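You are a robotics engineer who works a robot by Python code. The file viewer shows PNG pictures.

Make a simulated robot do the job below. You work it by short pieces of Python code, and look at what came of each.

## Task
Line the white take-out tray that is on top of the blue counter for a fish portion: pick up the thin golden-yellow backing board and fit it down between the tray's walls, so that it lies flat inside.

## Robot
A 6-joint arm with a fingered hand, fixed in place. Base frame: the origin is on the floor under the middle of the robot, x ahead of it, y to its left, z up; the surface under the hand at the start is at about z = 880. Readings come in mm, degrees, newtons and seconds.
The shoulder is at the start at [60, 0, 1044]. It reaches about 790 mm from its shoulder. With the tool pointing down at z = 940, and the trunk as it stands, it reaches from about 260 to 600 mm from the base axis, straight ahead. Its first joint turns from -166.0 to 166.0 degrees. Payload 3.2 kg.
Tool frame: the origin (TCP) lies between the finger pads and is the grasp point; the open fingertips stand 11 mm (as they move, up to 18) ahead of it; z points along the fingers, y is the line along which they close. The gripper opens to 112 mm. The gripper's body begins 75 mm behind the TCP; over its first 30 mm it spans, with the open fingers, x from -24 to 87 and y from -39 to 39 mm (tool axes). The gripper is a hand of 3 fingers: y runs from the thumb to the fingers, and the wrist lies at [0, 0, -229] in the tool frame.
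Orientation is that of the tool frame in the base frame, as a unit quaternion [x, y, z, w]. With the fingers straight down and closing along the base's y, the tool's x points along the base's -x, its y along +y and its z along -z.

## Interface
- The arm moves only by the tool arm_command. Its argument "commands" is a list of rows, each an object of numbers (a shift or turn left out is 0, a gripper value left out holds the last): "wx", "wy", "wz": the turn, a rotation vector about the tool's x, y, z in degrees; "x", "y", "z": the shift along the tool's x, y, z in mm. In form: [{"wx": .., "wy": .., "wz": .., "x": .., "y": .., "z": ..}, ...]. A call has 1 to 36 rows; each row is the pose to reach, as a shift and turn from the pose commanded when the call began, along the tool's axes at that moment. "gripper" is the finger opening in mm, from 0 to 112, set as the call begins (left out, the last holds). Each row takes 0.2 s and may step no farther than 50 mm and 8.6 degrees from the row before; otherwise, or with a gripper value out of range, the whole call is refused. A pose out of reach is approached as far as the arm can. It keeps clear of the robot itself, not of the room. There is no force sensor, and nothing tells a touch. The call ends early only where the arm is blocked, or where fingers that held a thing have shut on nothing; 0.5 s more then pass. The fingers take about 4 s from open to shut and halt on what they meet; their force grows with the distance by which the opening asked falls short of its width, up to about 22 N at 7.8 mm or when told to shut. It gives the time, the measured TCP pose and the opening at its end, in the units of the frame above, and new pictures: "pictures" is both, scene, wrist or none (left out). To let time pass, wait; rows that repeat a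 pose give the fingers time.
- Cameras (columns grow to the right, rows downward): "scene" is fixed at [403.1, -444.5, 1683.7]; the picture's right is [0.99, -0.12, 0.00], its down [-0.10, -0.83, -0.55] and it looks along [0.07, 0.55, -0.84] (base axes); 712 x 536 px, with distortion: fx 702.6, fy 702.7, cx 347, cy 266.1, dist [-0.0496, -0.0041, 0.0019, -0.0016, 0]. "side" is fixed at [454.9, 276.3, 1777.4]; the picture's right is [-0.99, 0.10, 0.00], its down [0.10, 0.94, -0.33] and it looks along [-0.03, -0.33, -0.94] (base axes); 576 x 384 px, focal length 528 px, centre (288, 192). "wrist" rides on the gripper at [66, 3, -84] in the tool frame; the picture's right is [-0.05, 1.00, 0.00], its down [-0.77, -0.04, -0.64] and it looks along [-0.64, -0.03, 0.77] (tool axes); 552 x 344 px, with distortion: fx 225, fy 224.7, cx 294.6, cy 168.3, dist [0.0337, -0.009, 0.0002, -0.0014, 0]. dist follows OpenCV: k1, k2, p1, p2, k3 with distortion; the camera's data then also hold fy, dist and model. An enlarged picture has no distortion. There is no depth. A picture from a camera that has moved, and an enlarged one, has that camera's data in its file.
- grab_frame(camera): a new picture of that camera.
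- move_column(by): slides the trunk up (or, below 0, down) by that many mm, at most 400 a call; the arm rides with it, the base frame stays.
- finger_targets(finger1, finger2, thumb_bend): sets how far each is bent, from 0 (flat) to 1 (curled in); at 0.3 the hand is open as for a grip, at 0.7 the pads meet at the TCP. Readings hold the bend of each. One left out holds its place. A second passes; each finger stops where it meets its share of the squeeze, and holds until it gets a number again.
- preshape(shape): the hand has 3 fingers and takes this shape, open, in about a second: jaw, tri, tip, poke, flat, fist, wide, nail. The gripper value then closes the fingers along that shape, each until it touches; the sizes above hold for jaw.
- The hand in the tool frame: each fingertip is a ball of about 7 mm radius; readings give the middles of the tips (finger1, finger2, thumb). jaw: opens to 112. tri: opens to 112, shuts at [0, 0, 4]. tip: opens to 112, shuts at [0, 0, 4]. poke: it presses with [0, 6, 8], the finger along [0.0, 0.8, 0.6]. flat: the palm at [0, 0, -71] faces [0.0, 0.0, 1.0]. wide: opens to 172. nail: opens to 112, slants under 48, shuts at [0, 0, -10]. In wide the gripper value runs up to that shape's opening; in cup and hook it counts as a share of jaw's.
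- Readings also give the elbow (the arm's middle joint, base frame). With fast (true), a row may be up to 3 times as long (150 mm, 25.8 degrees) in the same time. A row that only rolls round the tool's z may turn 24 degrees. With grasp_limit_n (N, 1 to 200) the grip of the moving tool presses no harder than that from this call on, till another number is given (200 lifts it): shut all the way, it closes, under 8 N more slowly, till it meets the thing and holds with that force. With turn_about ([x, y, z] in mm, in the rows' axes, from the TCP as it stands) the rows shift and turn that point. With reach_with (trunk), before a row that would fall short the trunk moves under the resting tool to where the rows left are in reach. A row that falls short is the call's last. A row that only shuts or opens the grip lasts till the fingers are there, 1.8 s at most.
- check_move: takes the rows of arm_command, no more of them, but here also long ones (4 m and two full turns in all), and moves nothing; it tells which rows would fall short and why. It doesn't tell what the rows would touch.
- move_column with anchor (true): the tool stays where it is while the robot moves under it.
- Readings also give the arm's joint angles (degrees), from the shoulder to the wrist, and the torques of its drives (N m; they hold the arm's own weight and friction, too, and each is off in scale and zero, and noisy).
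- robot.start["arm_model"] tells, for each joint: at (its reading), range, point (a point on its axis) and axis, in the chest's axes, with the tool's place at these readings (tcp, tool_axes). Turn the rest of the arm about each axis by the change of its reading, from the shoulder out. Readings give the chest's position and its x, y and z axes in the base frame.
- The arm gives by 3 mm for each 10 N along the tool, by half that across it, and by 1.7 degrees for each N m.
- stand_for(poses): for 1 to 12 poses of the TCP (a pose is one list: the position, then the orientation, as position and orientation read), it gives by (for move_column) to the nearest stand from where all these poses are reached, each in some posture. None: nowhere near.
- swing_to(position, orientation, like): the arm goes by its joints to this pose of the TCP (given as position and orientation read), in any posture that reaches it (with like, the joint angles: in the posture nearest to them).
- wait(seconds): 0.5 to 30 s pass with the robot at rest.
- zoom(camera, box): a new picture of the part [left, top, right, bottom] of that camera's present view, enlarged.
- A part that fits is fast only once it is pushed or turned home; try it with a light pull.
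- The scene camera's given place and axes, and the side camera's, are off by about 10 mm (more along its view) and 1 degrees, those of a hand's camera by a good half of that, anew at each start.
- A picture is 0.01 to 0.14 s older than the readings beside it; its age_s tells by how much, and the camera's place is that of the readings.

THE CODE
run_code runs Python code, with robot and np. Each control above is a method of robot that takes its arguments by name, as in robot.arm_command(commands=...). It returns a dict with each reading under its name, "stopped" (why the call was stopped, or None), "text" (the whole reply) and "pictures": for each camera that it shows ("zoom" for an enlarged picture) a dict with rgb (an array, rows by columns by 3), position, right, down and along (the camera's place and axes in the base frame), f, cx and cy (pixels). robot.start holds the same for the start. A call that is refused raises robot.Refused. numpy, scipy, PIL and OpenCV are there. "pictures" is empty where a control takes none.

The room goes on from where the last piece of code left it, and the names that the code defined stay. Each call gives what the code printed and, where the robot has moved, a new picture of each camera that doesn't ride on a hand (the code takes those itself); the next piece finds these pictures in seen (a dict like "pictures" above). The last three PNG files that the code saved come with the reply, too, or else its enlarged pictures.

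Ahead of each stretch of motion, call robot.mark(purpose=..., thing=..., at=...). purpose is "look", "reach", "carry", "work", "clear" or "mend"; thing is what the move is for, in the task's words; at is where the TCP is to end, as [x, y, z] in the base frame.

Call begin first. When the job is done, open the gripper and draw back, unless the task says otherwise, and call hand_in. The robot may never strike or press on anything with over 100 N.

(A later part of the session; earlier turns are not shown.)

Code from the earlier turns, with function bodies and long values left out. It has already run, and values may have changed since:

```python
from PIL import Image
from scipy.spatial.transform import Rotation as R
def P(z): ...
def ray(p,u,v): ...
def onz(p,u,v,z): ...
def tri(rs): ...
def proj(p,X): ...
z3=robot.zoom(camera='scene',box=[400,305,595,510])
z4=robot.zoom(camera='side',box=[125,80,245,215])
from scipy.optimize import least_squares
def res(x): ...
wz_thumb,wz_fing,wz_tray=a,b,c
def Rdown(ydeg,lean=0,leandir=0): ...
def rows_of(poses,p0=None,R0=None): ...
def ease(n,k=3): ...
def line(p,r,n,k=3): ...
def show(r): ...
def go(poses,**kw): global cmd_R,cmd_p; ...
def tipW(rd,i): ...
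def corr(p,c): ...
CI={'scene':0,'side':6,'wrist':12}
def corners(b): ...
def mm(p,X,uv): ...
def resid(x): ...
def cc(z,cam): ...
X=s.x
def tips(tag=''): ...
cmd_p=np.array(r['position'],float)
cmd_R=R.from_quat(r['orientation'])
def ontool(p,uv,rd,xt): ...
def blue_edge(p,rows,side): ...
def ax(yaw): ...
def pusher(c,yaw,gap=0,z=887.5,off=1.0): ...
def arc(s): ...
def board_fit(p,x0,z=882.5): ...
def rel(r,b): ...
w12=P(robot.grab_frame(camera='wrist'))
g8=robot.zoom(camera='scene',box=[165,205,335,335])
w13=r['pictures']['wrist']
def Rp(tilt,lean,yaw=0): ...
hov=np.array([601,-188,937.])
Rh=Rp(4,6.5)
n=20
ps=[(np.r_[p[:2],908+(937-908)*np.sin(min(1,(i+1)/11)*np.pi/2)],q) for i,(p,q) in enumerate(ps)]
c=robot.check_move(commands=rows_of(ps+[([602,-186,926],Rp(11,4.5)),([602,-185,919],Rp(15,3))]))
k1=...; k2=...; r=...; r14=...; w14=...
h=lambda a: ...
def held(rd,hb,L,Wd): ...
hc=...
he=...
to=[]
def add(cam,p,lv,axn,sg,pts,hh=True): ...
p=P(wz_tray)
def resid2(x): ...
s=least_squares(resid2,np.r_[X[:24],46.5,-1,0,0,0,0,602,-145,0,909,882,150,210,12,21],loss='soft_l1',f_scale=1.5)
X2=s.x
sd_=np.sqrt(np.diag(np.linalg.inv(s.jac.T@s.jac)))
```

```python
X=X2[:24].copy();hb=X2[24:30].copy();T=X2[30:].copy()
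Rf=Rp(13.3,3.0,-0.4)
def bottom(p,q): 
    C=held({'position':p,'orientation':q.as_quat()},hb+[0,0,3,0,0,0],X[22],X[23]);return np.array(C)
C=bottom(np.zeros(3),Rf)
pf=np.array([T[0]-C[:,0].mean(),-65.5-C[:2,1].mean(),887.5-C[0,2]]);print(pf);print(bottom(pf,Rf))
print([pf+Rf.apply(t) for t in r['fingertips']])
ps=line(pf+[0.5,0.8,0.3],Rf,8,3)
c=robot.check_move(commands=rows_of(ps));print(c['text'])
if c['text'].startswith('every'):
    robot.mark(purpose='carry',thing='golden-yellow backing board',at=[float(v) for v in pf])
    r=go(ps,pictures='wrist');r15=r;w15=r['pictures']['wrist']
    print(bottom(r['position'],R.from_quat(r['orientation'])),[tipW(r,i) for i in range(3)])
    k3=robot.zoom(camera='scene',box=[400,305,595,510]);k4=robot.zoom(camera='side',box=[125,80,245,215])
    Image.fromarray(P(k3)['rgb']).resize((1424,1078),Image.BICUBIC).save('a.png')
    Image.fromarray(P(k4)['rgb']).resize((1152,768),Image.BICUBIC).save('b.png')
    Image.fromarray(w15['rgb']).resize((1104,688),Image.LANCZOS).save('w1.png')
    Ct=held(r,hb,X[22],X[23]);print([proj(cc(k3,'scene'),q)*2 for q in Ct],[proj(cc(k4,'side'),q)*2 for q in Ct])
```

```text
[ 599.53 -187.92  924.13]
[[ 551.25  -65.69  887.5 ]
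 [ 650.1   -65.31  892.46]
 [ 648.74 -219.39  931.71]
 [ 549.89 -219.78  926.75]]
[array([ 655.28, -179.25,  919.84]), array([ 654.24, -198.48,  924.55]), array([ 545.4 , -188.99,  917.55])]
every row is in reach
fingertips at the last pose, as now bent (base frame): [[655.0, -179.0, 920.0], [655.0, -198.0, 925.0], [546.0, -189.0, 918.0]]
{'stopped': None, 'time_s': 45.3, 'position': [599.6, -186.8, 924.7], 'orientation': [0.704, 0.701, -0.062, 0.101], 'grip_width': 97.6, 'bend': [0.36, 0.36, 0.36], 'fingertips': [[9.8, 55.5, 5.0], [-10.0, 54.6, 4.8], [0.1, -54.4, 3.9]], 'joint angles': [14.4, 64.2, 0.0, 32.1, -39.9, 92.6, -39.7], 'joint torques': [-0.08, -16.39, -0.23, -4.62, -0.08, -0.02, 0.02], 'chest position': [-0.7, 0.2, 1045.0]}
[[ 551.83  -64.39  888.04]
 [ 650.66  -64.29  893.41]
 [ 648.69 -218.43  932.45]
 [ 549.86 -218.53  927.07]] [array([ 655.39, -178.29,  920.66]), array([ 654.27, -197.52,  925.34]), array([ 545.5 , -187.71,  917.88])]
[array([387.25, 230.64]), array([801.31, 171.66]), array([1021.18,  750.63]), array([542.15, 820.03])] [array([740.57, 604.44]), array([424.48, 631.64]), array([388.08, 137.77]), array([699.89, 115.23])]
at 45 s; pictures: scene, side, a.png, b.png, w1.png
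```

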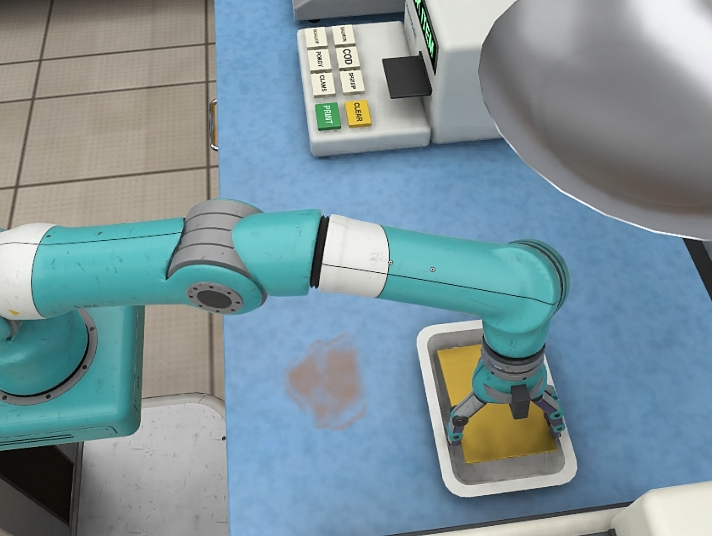

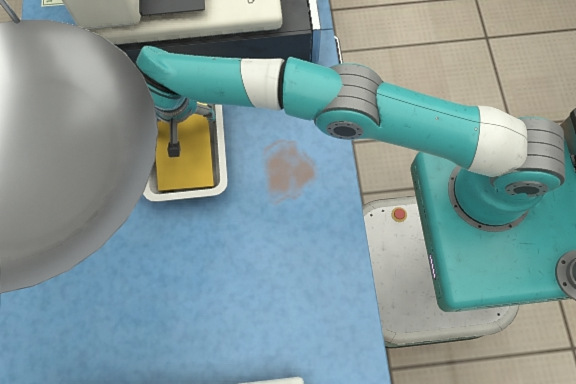

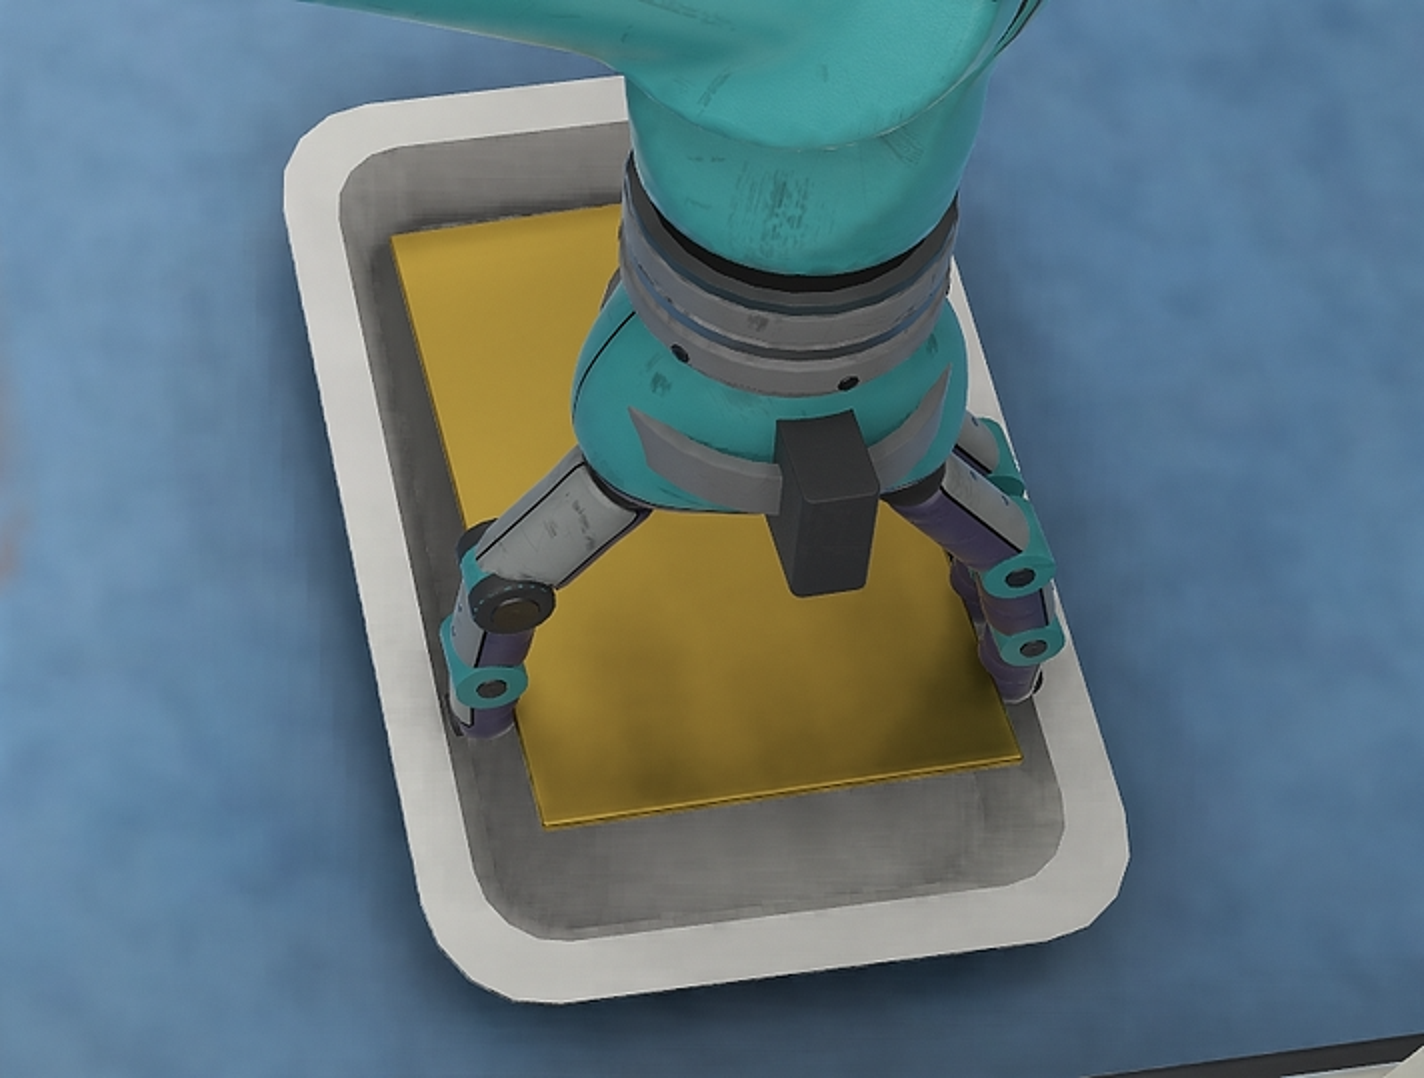

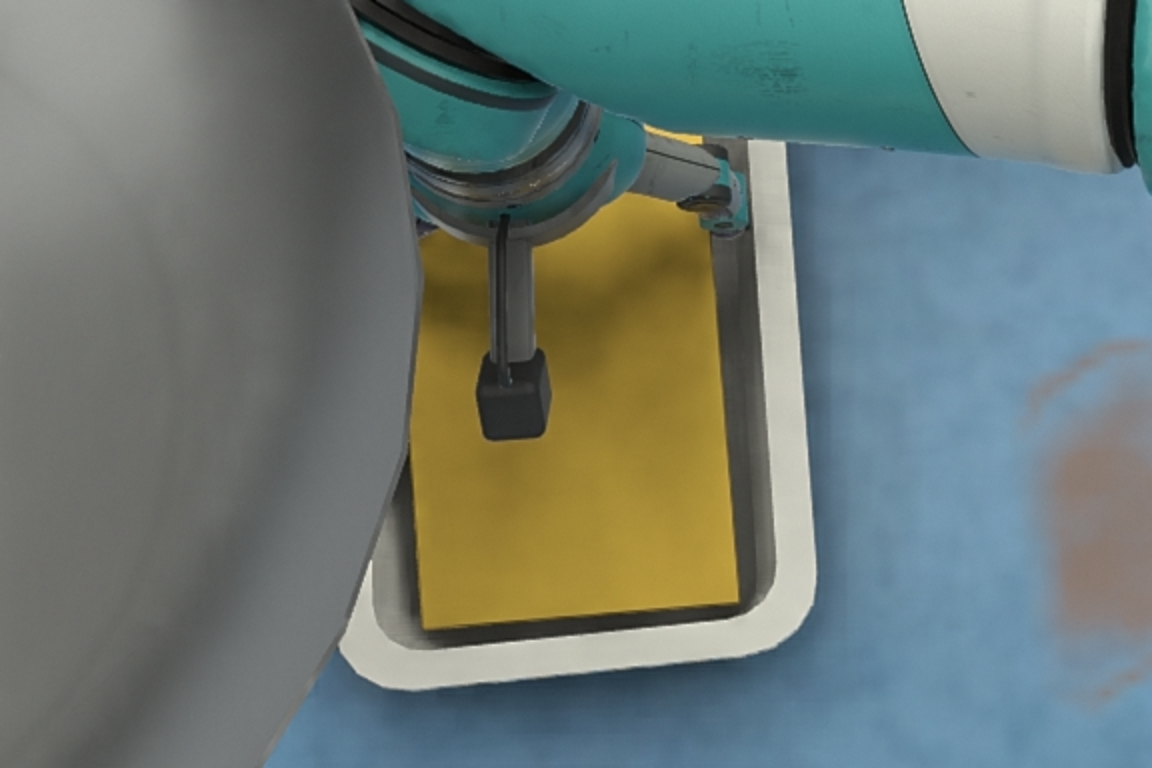

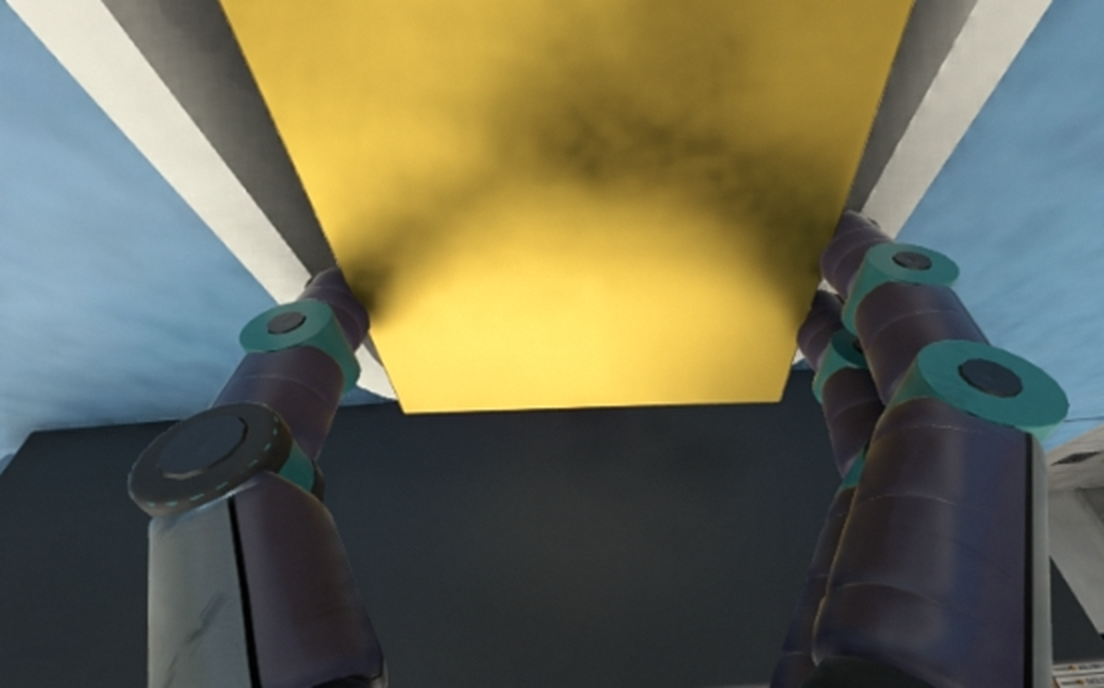

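```python
pf2=cmd_p+[-1.2,0,-1.8]
robot.mark(purpose='carry',thing='golden-yellow backing board',at=[float(v) for v in pf2])
r=go(line(pf2,Rp(13.7,2.6,-0.3),2,1))
print(bottom(r['position'],R.from_quat(r['orientation'])))
robot.mark(purpose='clear',thing='golden-yellow backing board',at=[float(v) for v in pf2])
r=go([(cmd_p.copy(),cmd_R)],gripper=104,pictures='wrist')
k5=robot.zoom(camera='scene',box=[400,305,595,510]);k6=robot.zoom(camera='side',box=[125,80,245,215]);w16=P(robot.grab_frame(camera='wrist'));r16=r
Image.fromarray(P(k5)['rgb']).resize((1424,1078),Image.BICUBIC).save('a.png')
Image.fromarray(P(k6)['rgb']).resize((1152,768),Image.BICUBIC).save('b.png')
Image.fromarray(w16['rgb']).resize((1104,688),Image.LANCZOS).save('w1.png')
```

```text
{'stopped': None, 'time_s': 45.9, 'position': [598.5, -187.8, 922.8], 'orientation': [0.704, 0.7, -0.067, 0.1], 'grip_width': 97.6, 'bend': [0.36, 0.36, 0.36], 'fingertips': [[9.8, 55.5, 5.0], [-10.0, 54.6, 4.8], [0.1, -54.4, 3.9]], 'joint angles': [14.2, 64.6, 0.0, 31.8, -40.7, 93.1, -39.7], 'joint torques': [-0.14, -17.15, -0.2, -4.15, -0.1, -0.08, 0.06], 'chest position': [-0.9, 0.4, 1045.0]}
[[ 550.74  -65.48  885.83]
 [ 649.61  -65.6   890.39]
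 [ 647.57 -219.51  930.32]
 [ 548.7  -219.38  925.76]]
{'stopped': None, 'time_s': 47.0, 'position': [598.6, -188.0, 922.9], 'orientation': [0.704, 0.7, -0.067, 0.1], 'grip_width': 103.0, 'bend': [0.33, 0.33, 0.34], 'fingertips': [[10.5, 57.6, 5.1], [-9.6, 57.5, 4.5], [0.1, -58.2, 4.0]], 'joint angles': [14.2, 64.6, 0.0, 31.8, -40.7, 93.1, -39.7], 'joint torques': [0.01, -16.57, -0.26, -4.31, -0.08, -0.03, 0.01], 'chest position': [-0.7, 0.2, 1045.0]}
at 47 s; pictures: scene, side, a.png, b.png, w1.png
```

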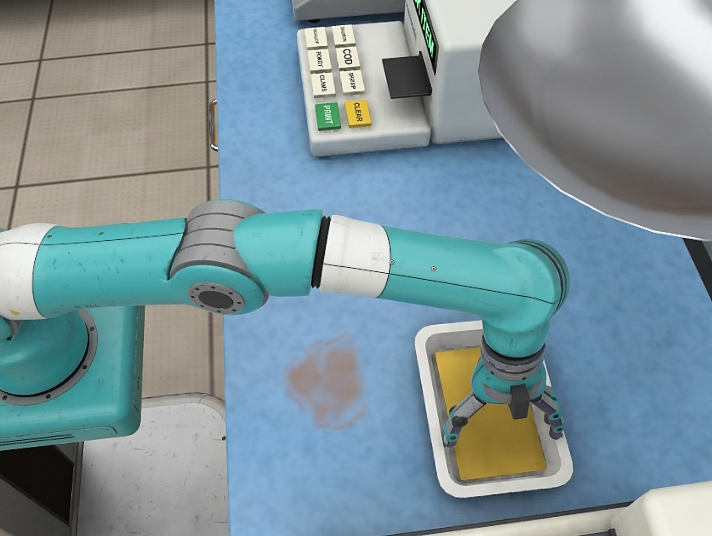

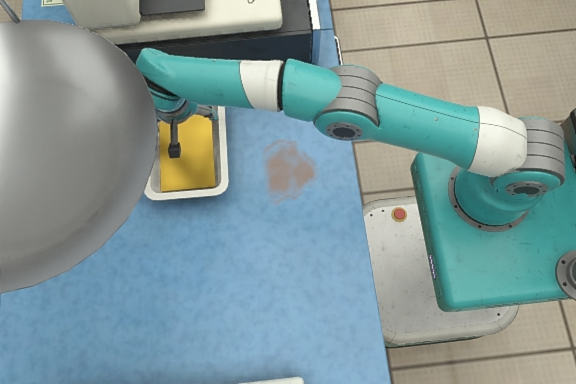

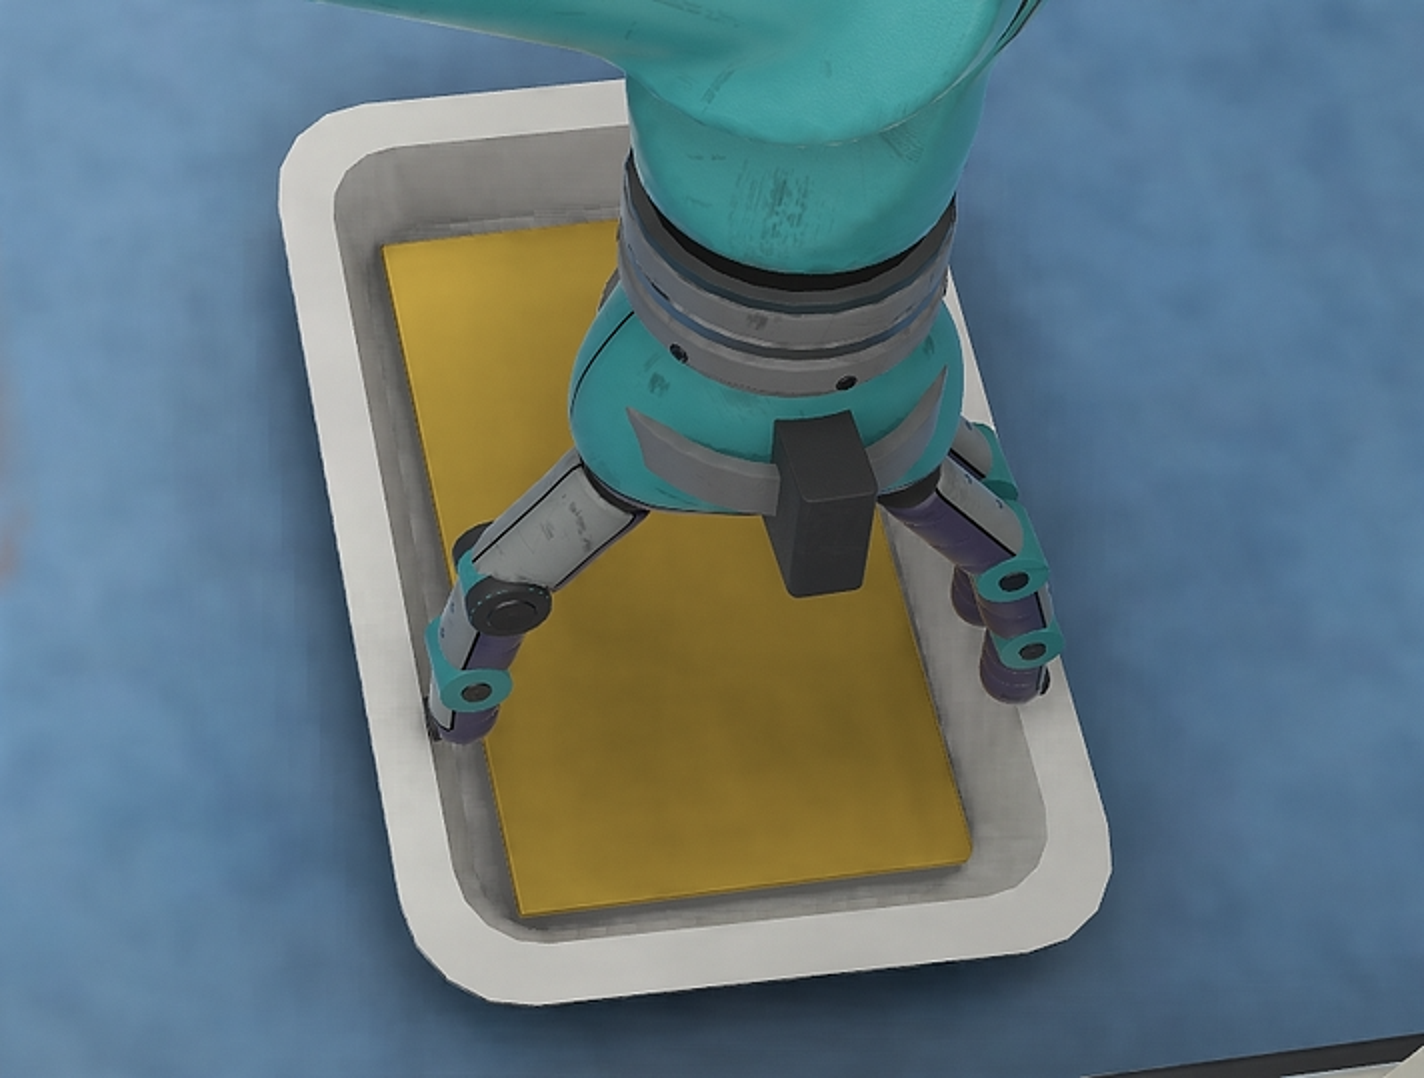

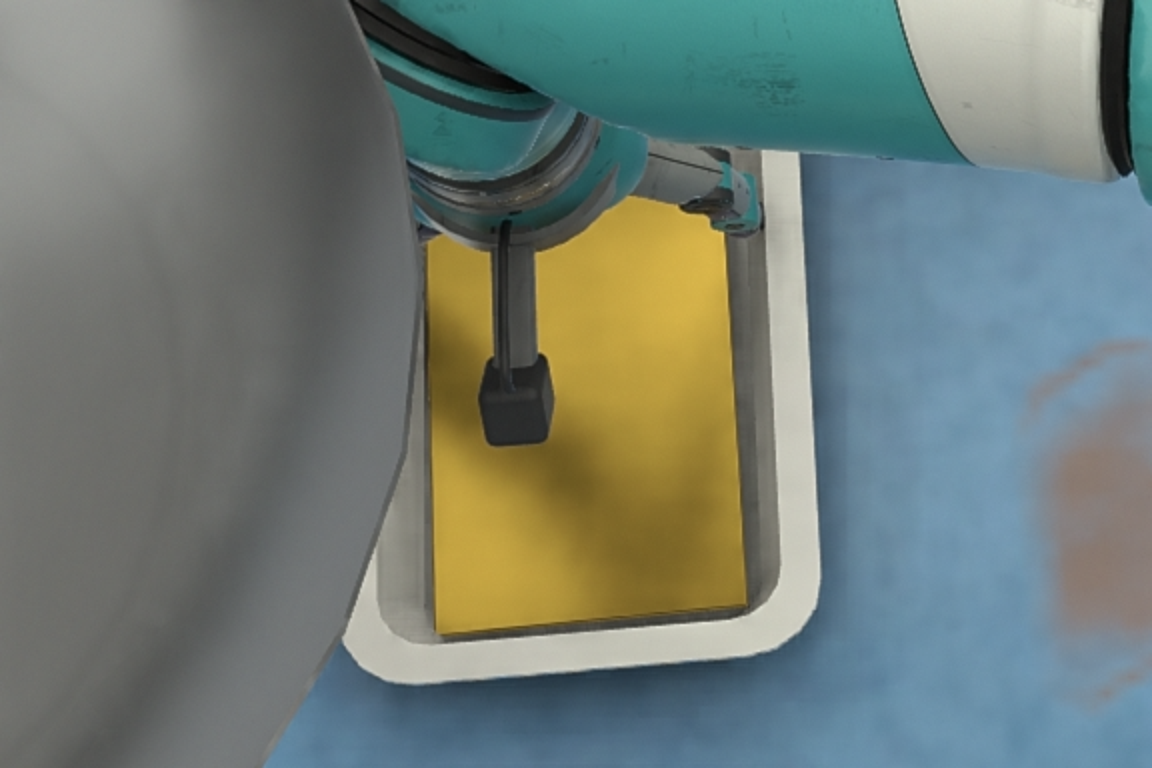

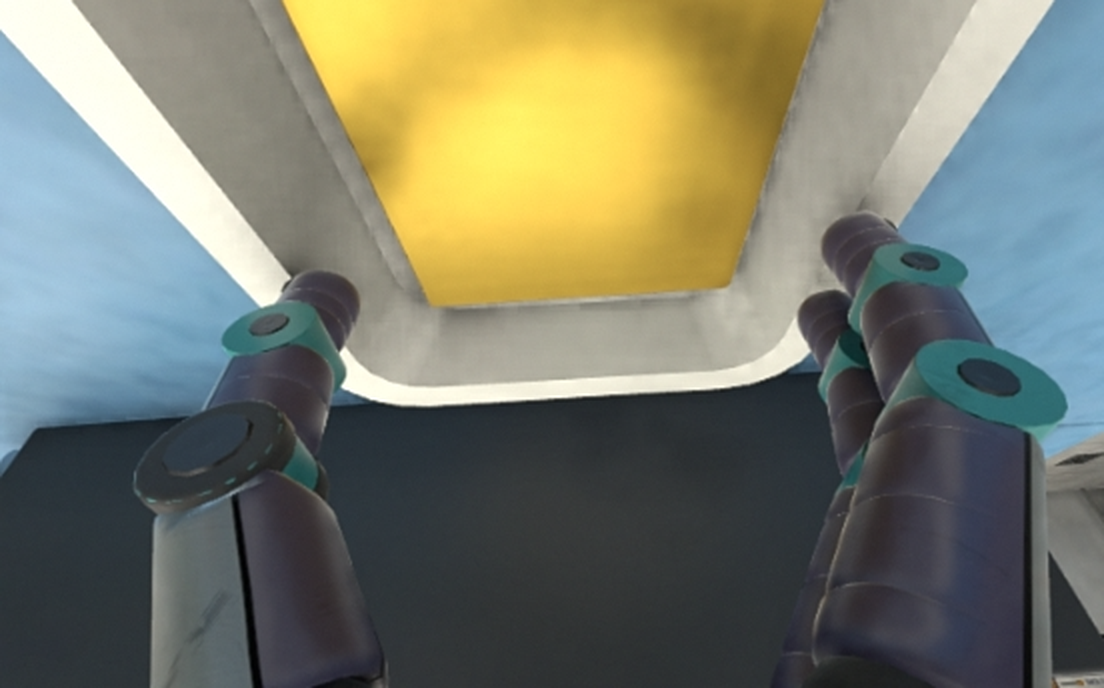

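```python
def fit6(cobs,eobs):
    def cs_(x):
        Rb=R.from_rotvec(np.radians(x[3:6]));return [x[:3]+Rb.apply([sx*X[23]/2,sy*X[22]/2,0]) for sx,sy in ((-1,1),(1,1),(1,-1),(-1,-1))]
    def f(x):
        C=cs_(x);out=[]
        for p,i,uv in cobs: out+=list(mm(p,C[i],h(uv)))
        for p,i,j,uv in eobs:
            o,d=ray(p,*h(uv));nn=np.cross(d,C[j]-C[i]);out.append((C[i]-o)@nn/np.linalg.norm(nn))
        return out
    s=least_squares(f,[599,-145,889,0,0,0]);print(s.x,np.std(s.fun));print(np.array(cs_(s.x)))
a_,b_,c_=cc(k5,'scene'),cc(k6,'side'),cc(w16,'wrist')
fit6([(a_,0,(382,245)),(a_,3,(520,917)),(b_,0,(748,605)),(b_,1,(436,635)),(c_,3,(431,307))],
     [(a_,0,1,(615,221)),(a_,1,2,(881,520)),(a_,1,2,(970,845)),(a_,2,3,(960,862)),(b_,0,3,(725,240)),(b_,1,2,(427,250)),(c_,0,3,(283,0)),(c_,1,2,(825,0)),(c_,2,3,(720,289)),(c_,1,2,(738,265))])
```

```text
[ 598.88 -145.18  886.79   -0.19    0.42   -0.55] 0.3539771852391745
[[ 550.15  -65.2   886.88]
 [ 649.12  -66.15  886.16]
 [ 647.6  -225.16  886.69]
 [ 548.64 -224.21  887.41]]
at 47 s; pictures: none, as the robot has not moved
```

```python
robot.mark(purpose='clear',thing='golden-yellow backing board',at=[390,-110,1000])
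up=line([599.5,-188,940],Rp(9,6.3),4,2)
c=robot.check_move(commands=rows_of(up+[([390,-110,1000],Rdown(0))]));print(c['text'])
if c['text'].startswith('every'):
    r=go(up)
    r=go(line([390,-110,1000],Rdown(0),10,3),gripper=112)
    k7=robot.zoom(camera='scene',box=[400,305,595,510]);k8=robot.zoom(camera='side',box=[125,80,245,215])
    Image.fromarray(P(k7)['rgb']).resize((1424,1078),Image.BICUBIC).save('a.png')
    Image.fromarray(P(k8)['rgb']).resize((1152,768),Image.BICUBIC).save('b.png')
```

```text
every row is in reach
fingertips at the last pose, as now bent (base frame): [[448.0, -100.0, 995.0], [448.0, -120.0, 995.0], [331.0, -110.0, 996.0]]
{'stopped': None, 'time_s': 48.3, 'position': [599.5, -188.3, 941.9], 'orientation': [0.701, 0.706, -0.017, 0.095], 'grip_width': 105.4, 'bend': [0.33, 0.33, 0.33], 'fingertips': [[9.5, 58.9, 5.9], [-9.5, 59.2, 4.9], [-0.5, -58.6, 4.1]], 'joint angles': [16.5, 59.9, 0.0, 37.0, -33.2, 88.6, -41.6], 'joint torques': [0.17, -16.39, -0.35, -4.36, 0.07, -0.1, 0.01], 'chest position': [-0.7, 0.2, 1045.0]}
{'stopped': None, 'time_s': 50.8, 'position': [389.3, -111.6, 998.7], 'orientation': [0.706, 0.708, -0.001, 0.002], 'grip_width': 112.1, 'bend': [0.29, 0.3, 0.27], 'fingertips': [[10.4, 63.0, 4.4], [-10.5, 62.2, 5.2], [-0.2, -63.3, 4.1]], 'joint angles': [18.6, 13.5, 0.0, 105.3, -20.2, 71.9, -38.7], 'joint torques': [-0.06, -8.96, -0.28, -4.22, -0.02, 0.08, -0.02], 'chest position': [-0.7, 0.2, 1045.0]}
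at 51 s; pictures: scene, side, a.png, b.png
```

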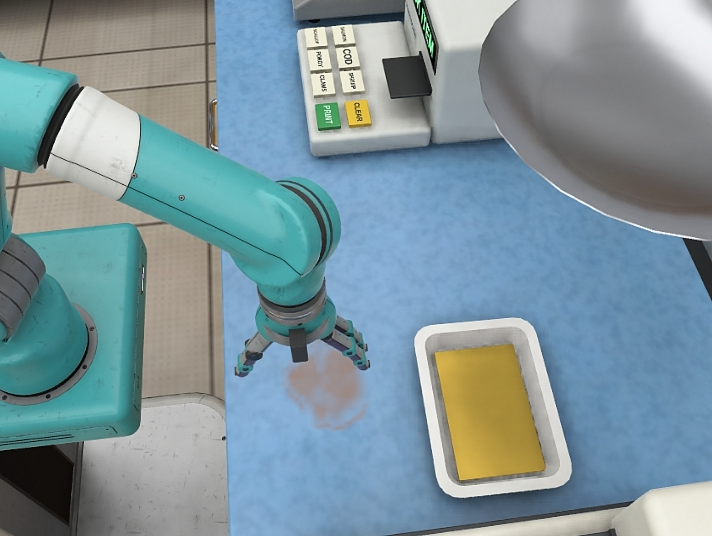

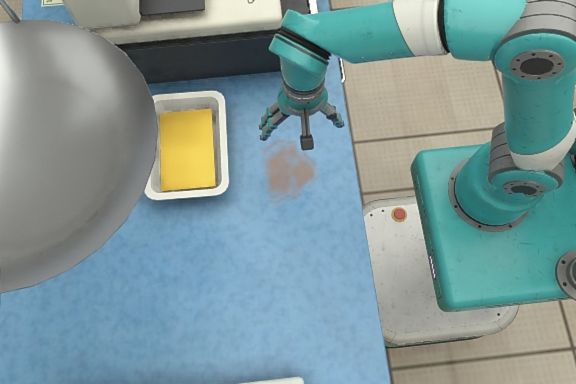

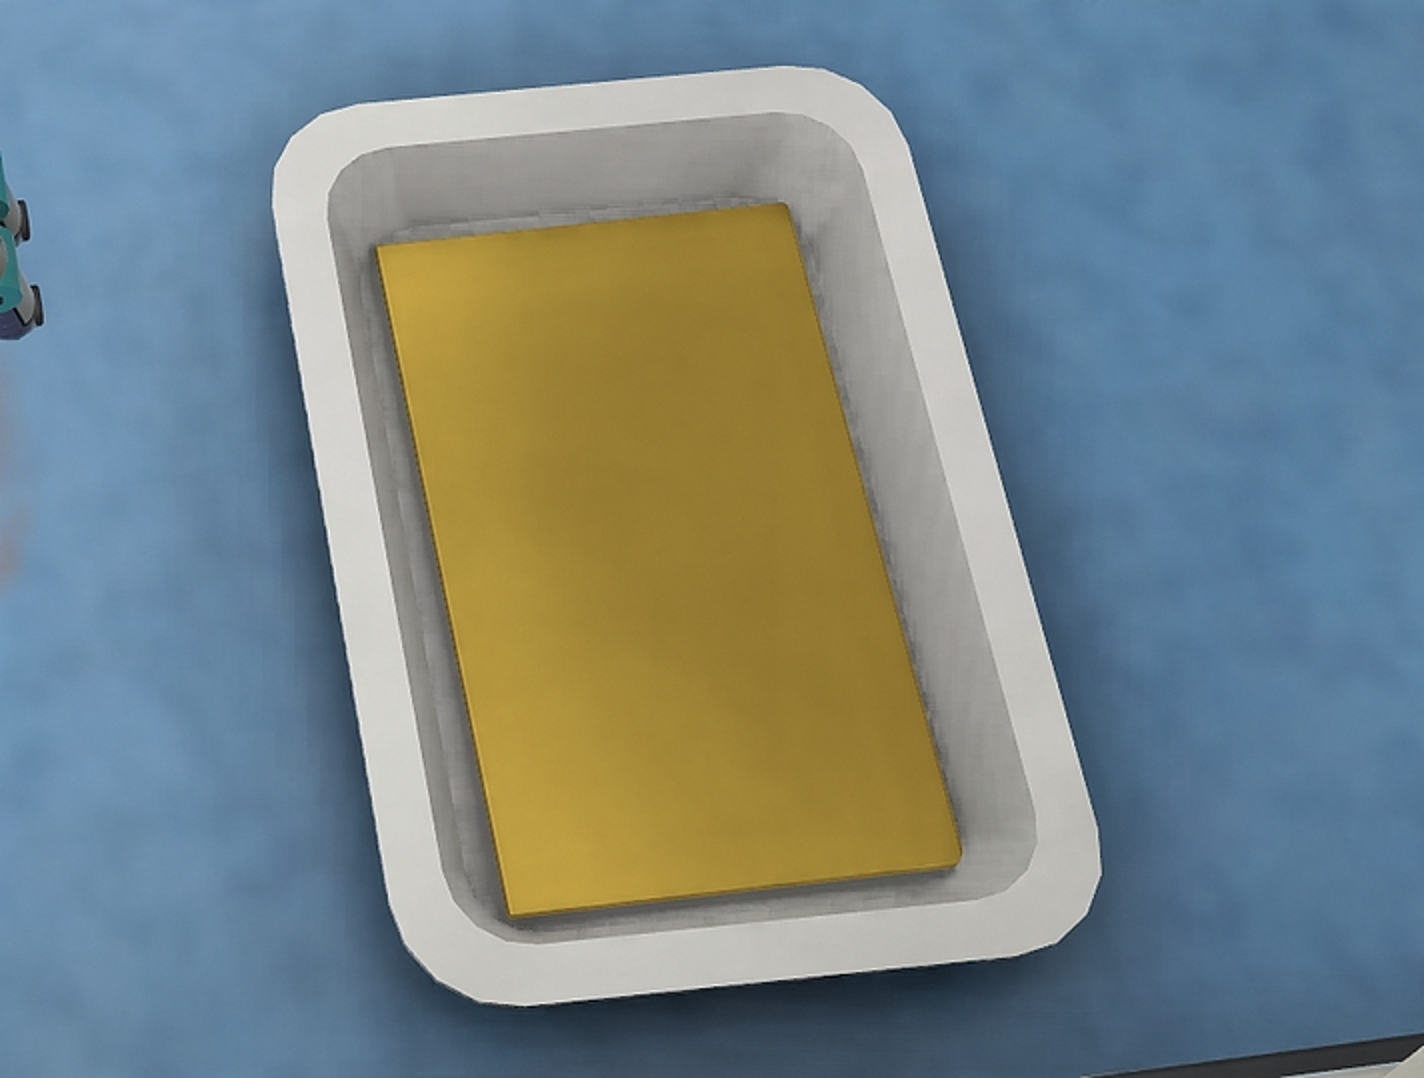

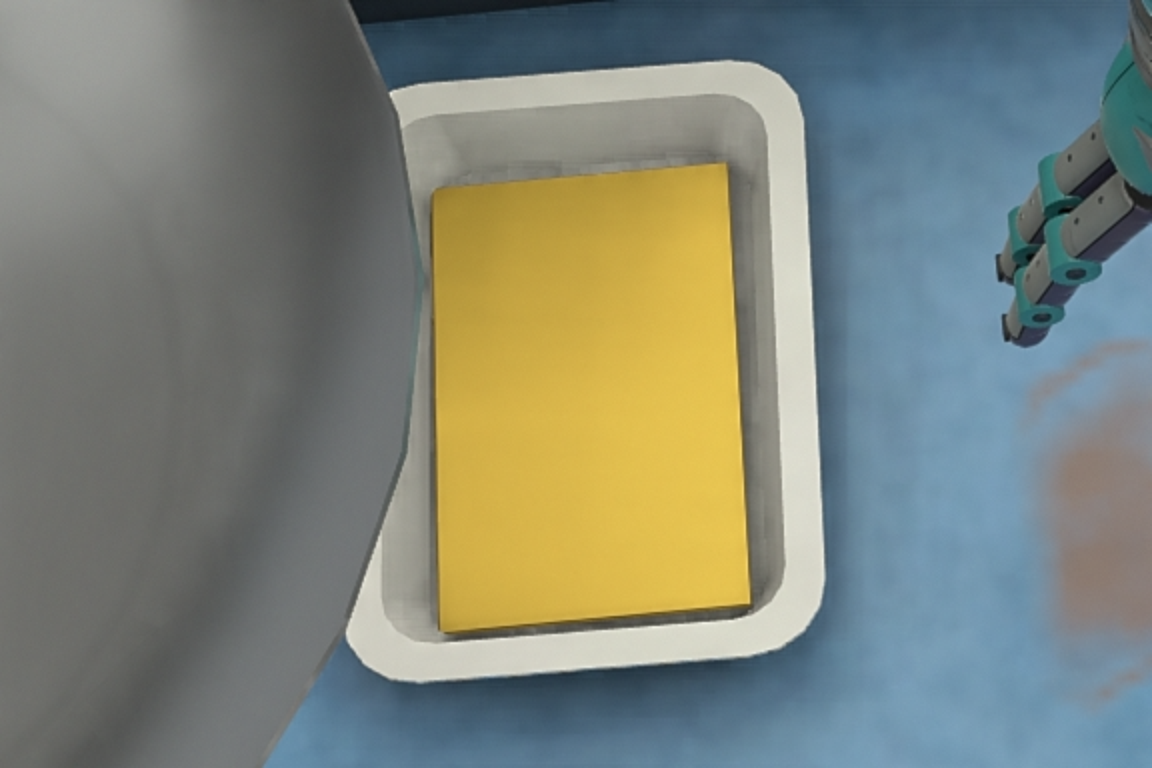

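```python
a_,b_=cc(k7,'scene'),cc(k8,'side')
fit6([(a_,0,(376,246)),(a_,3,(508,916)),(b_,0,(751,604)),(b_,1,(440,632)),(b_,3,(727,163))],
     [(a_,0,1,(780,203)),(a_,1,2,(794,222)),(a_,1,2,(960,845)),(a_,2,3,(950,863)),(b_,1,2,(432,205)),(b_,2,3,(445,187))])
print([onz(a_,*h(a),910.4)[:2]-onz(cc(z3,'scene'),*h(b),910.4)[:2] for a,b in [((360,104),(368,104)),((527,1005),(560,1002))]])
```

```text
[ 597.36 -145.24  886.88    0.15   -0.38   -0.78] 0.1530924404620031
[[ 548.96  -65.07  886.77]
 [ 647.93  -66.41  887.42]
 [ 645.77 -225.41  887.  ]
 [ 546.8  -224.07  886.35]]
[array([-1.86,  0.24]), array([-6.78,  0.25])]
at 51 s; pictures: none, as the robot has not moved
```

Request:
hand_in()

```text
Handed in.
```

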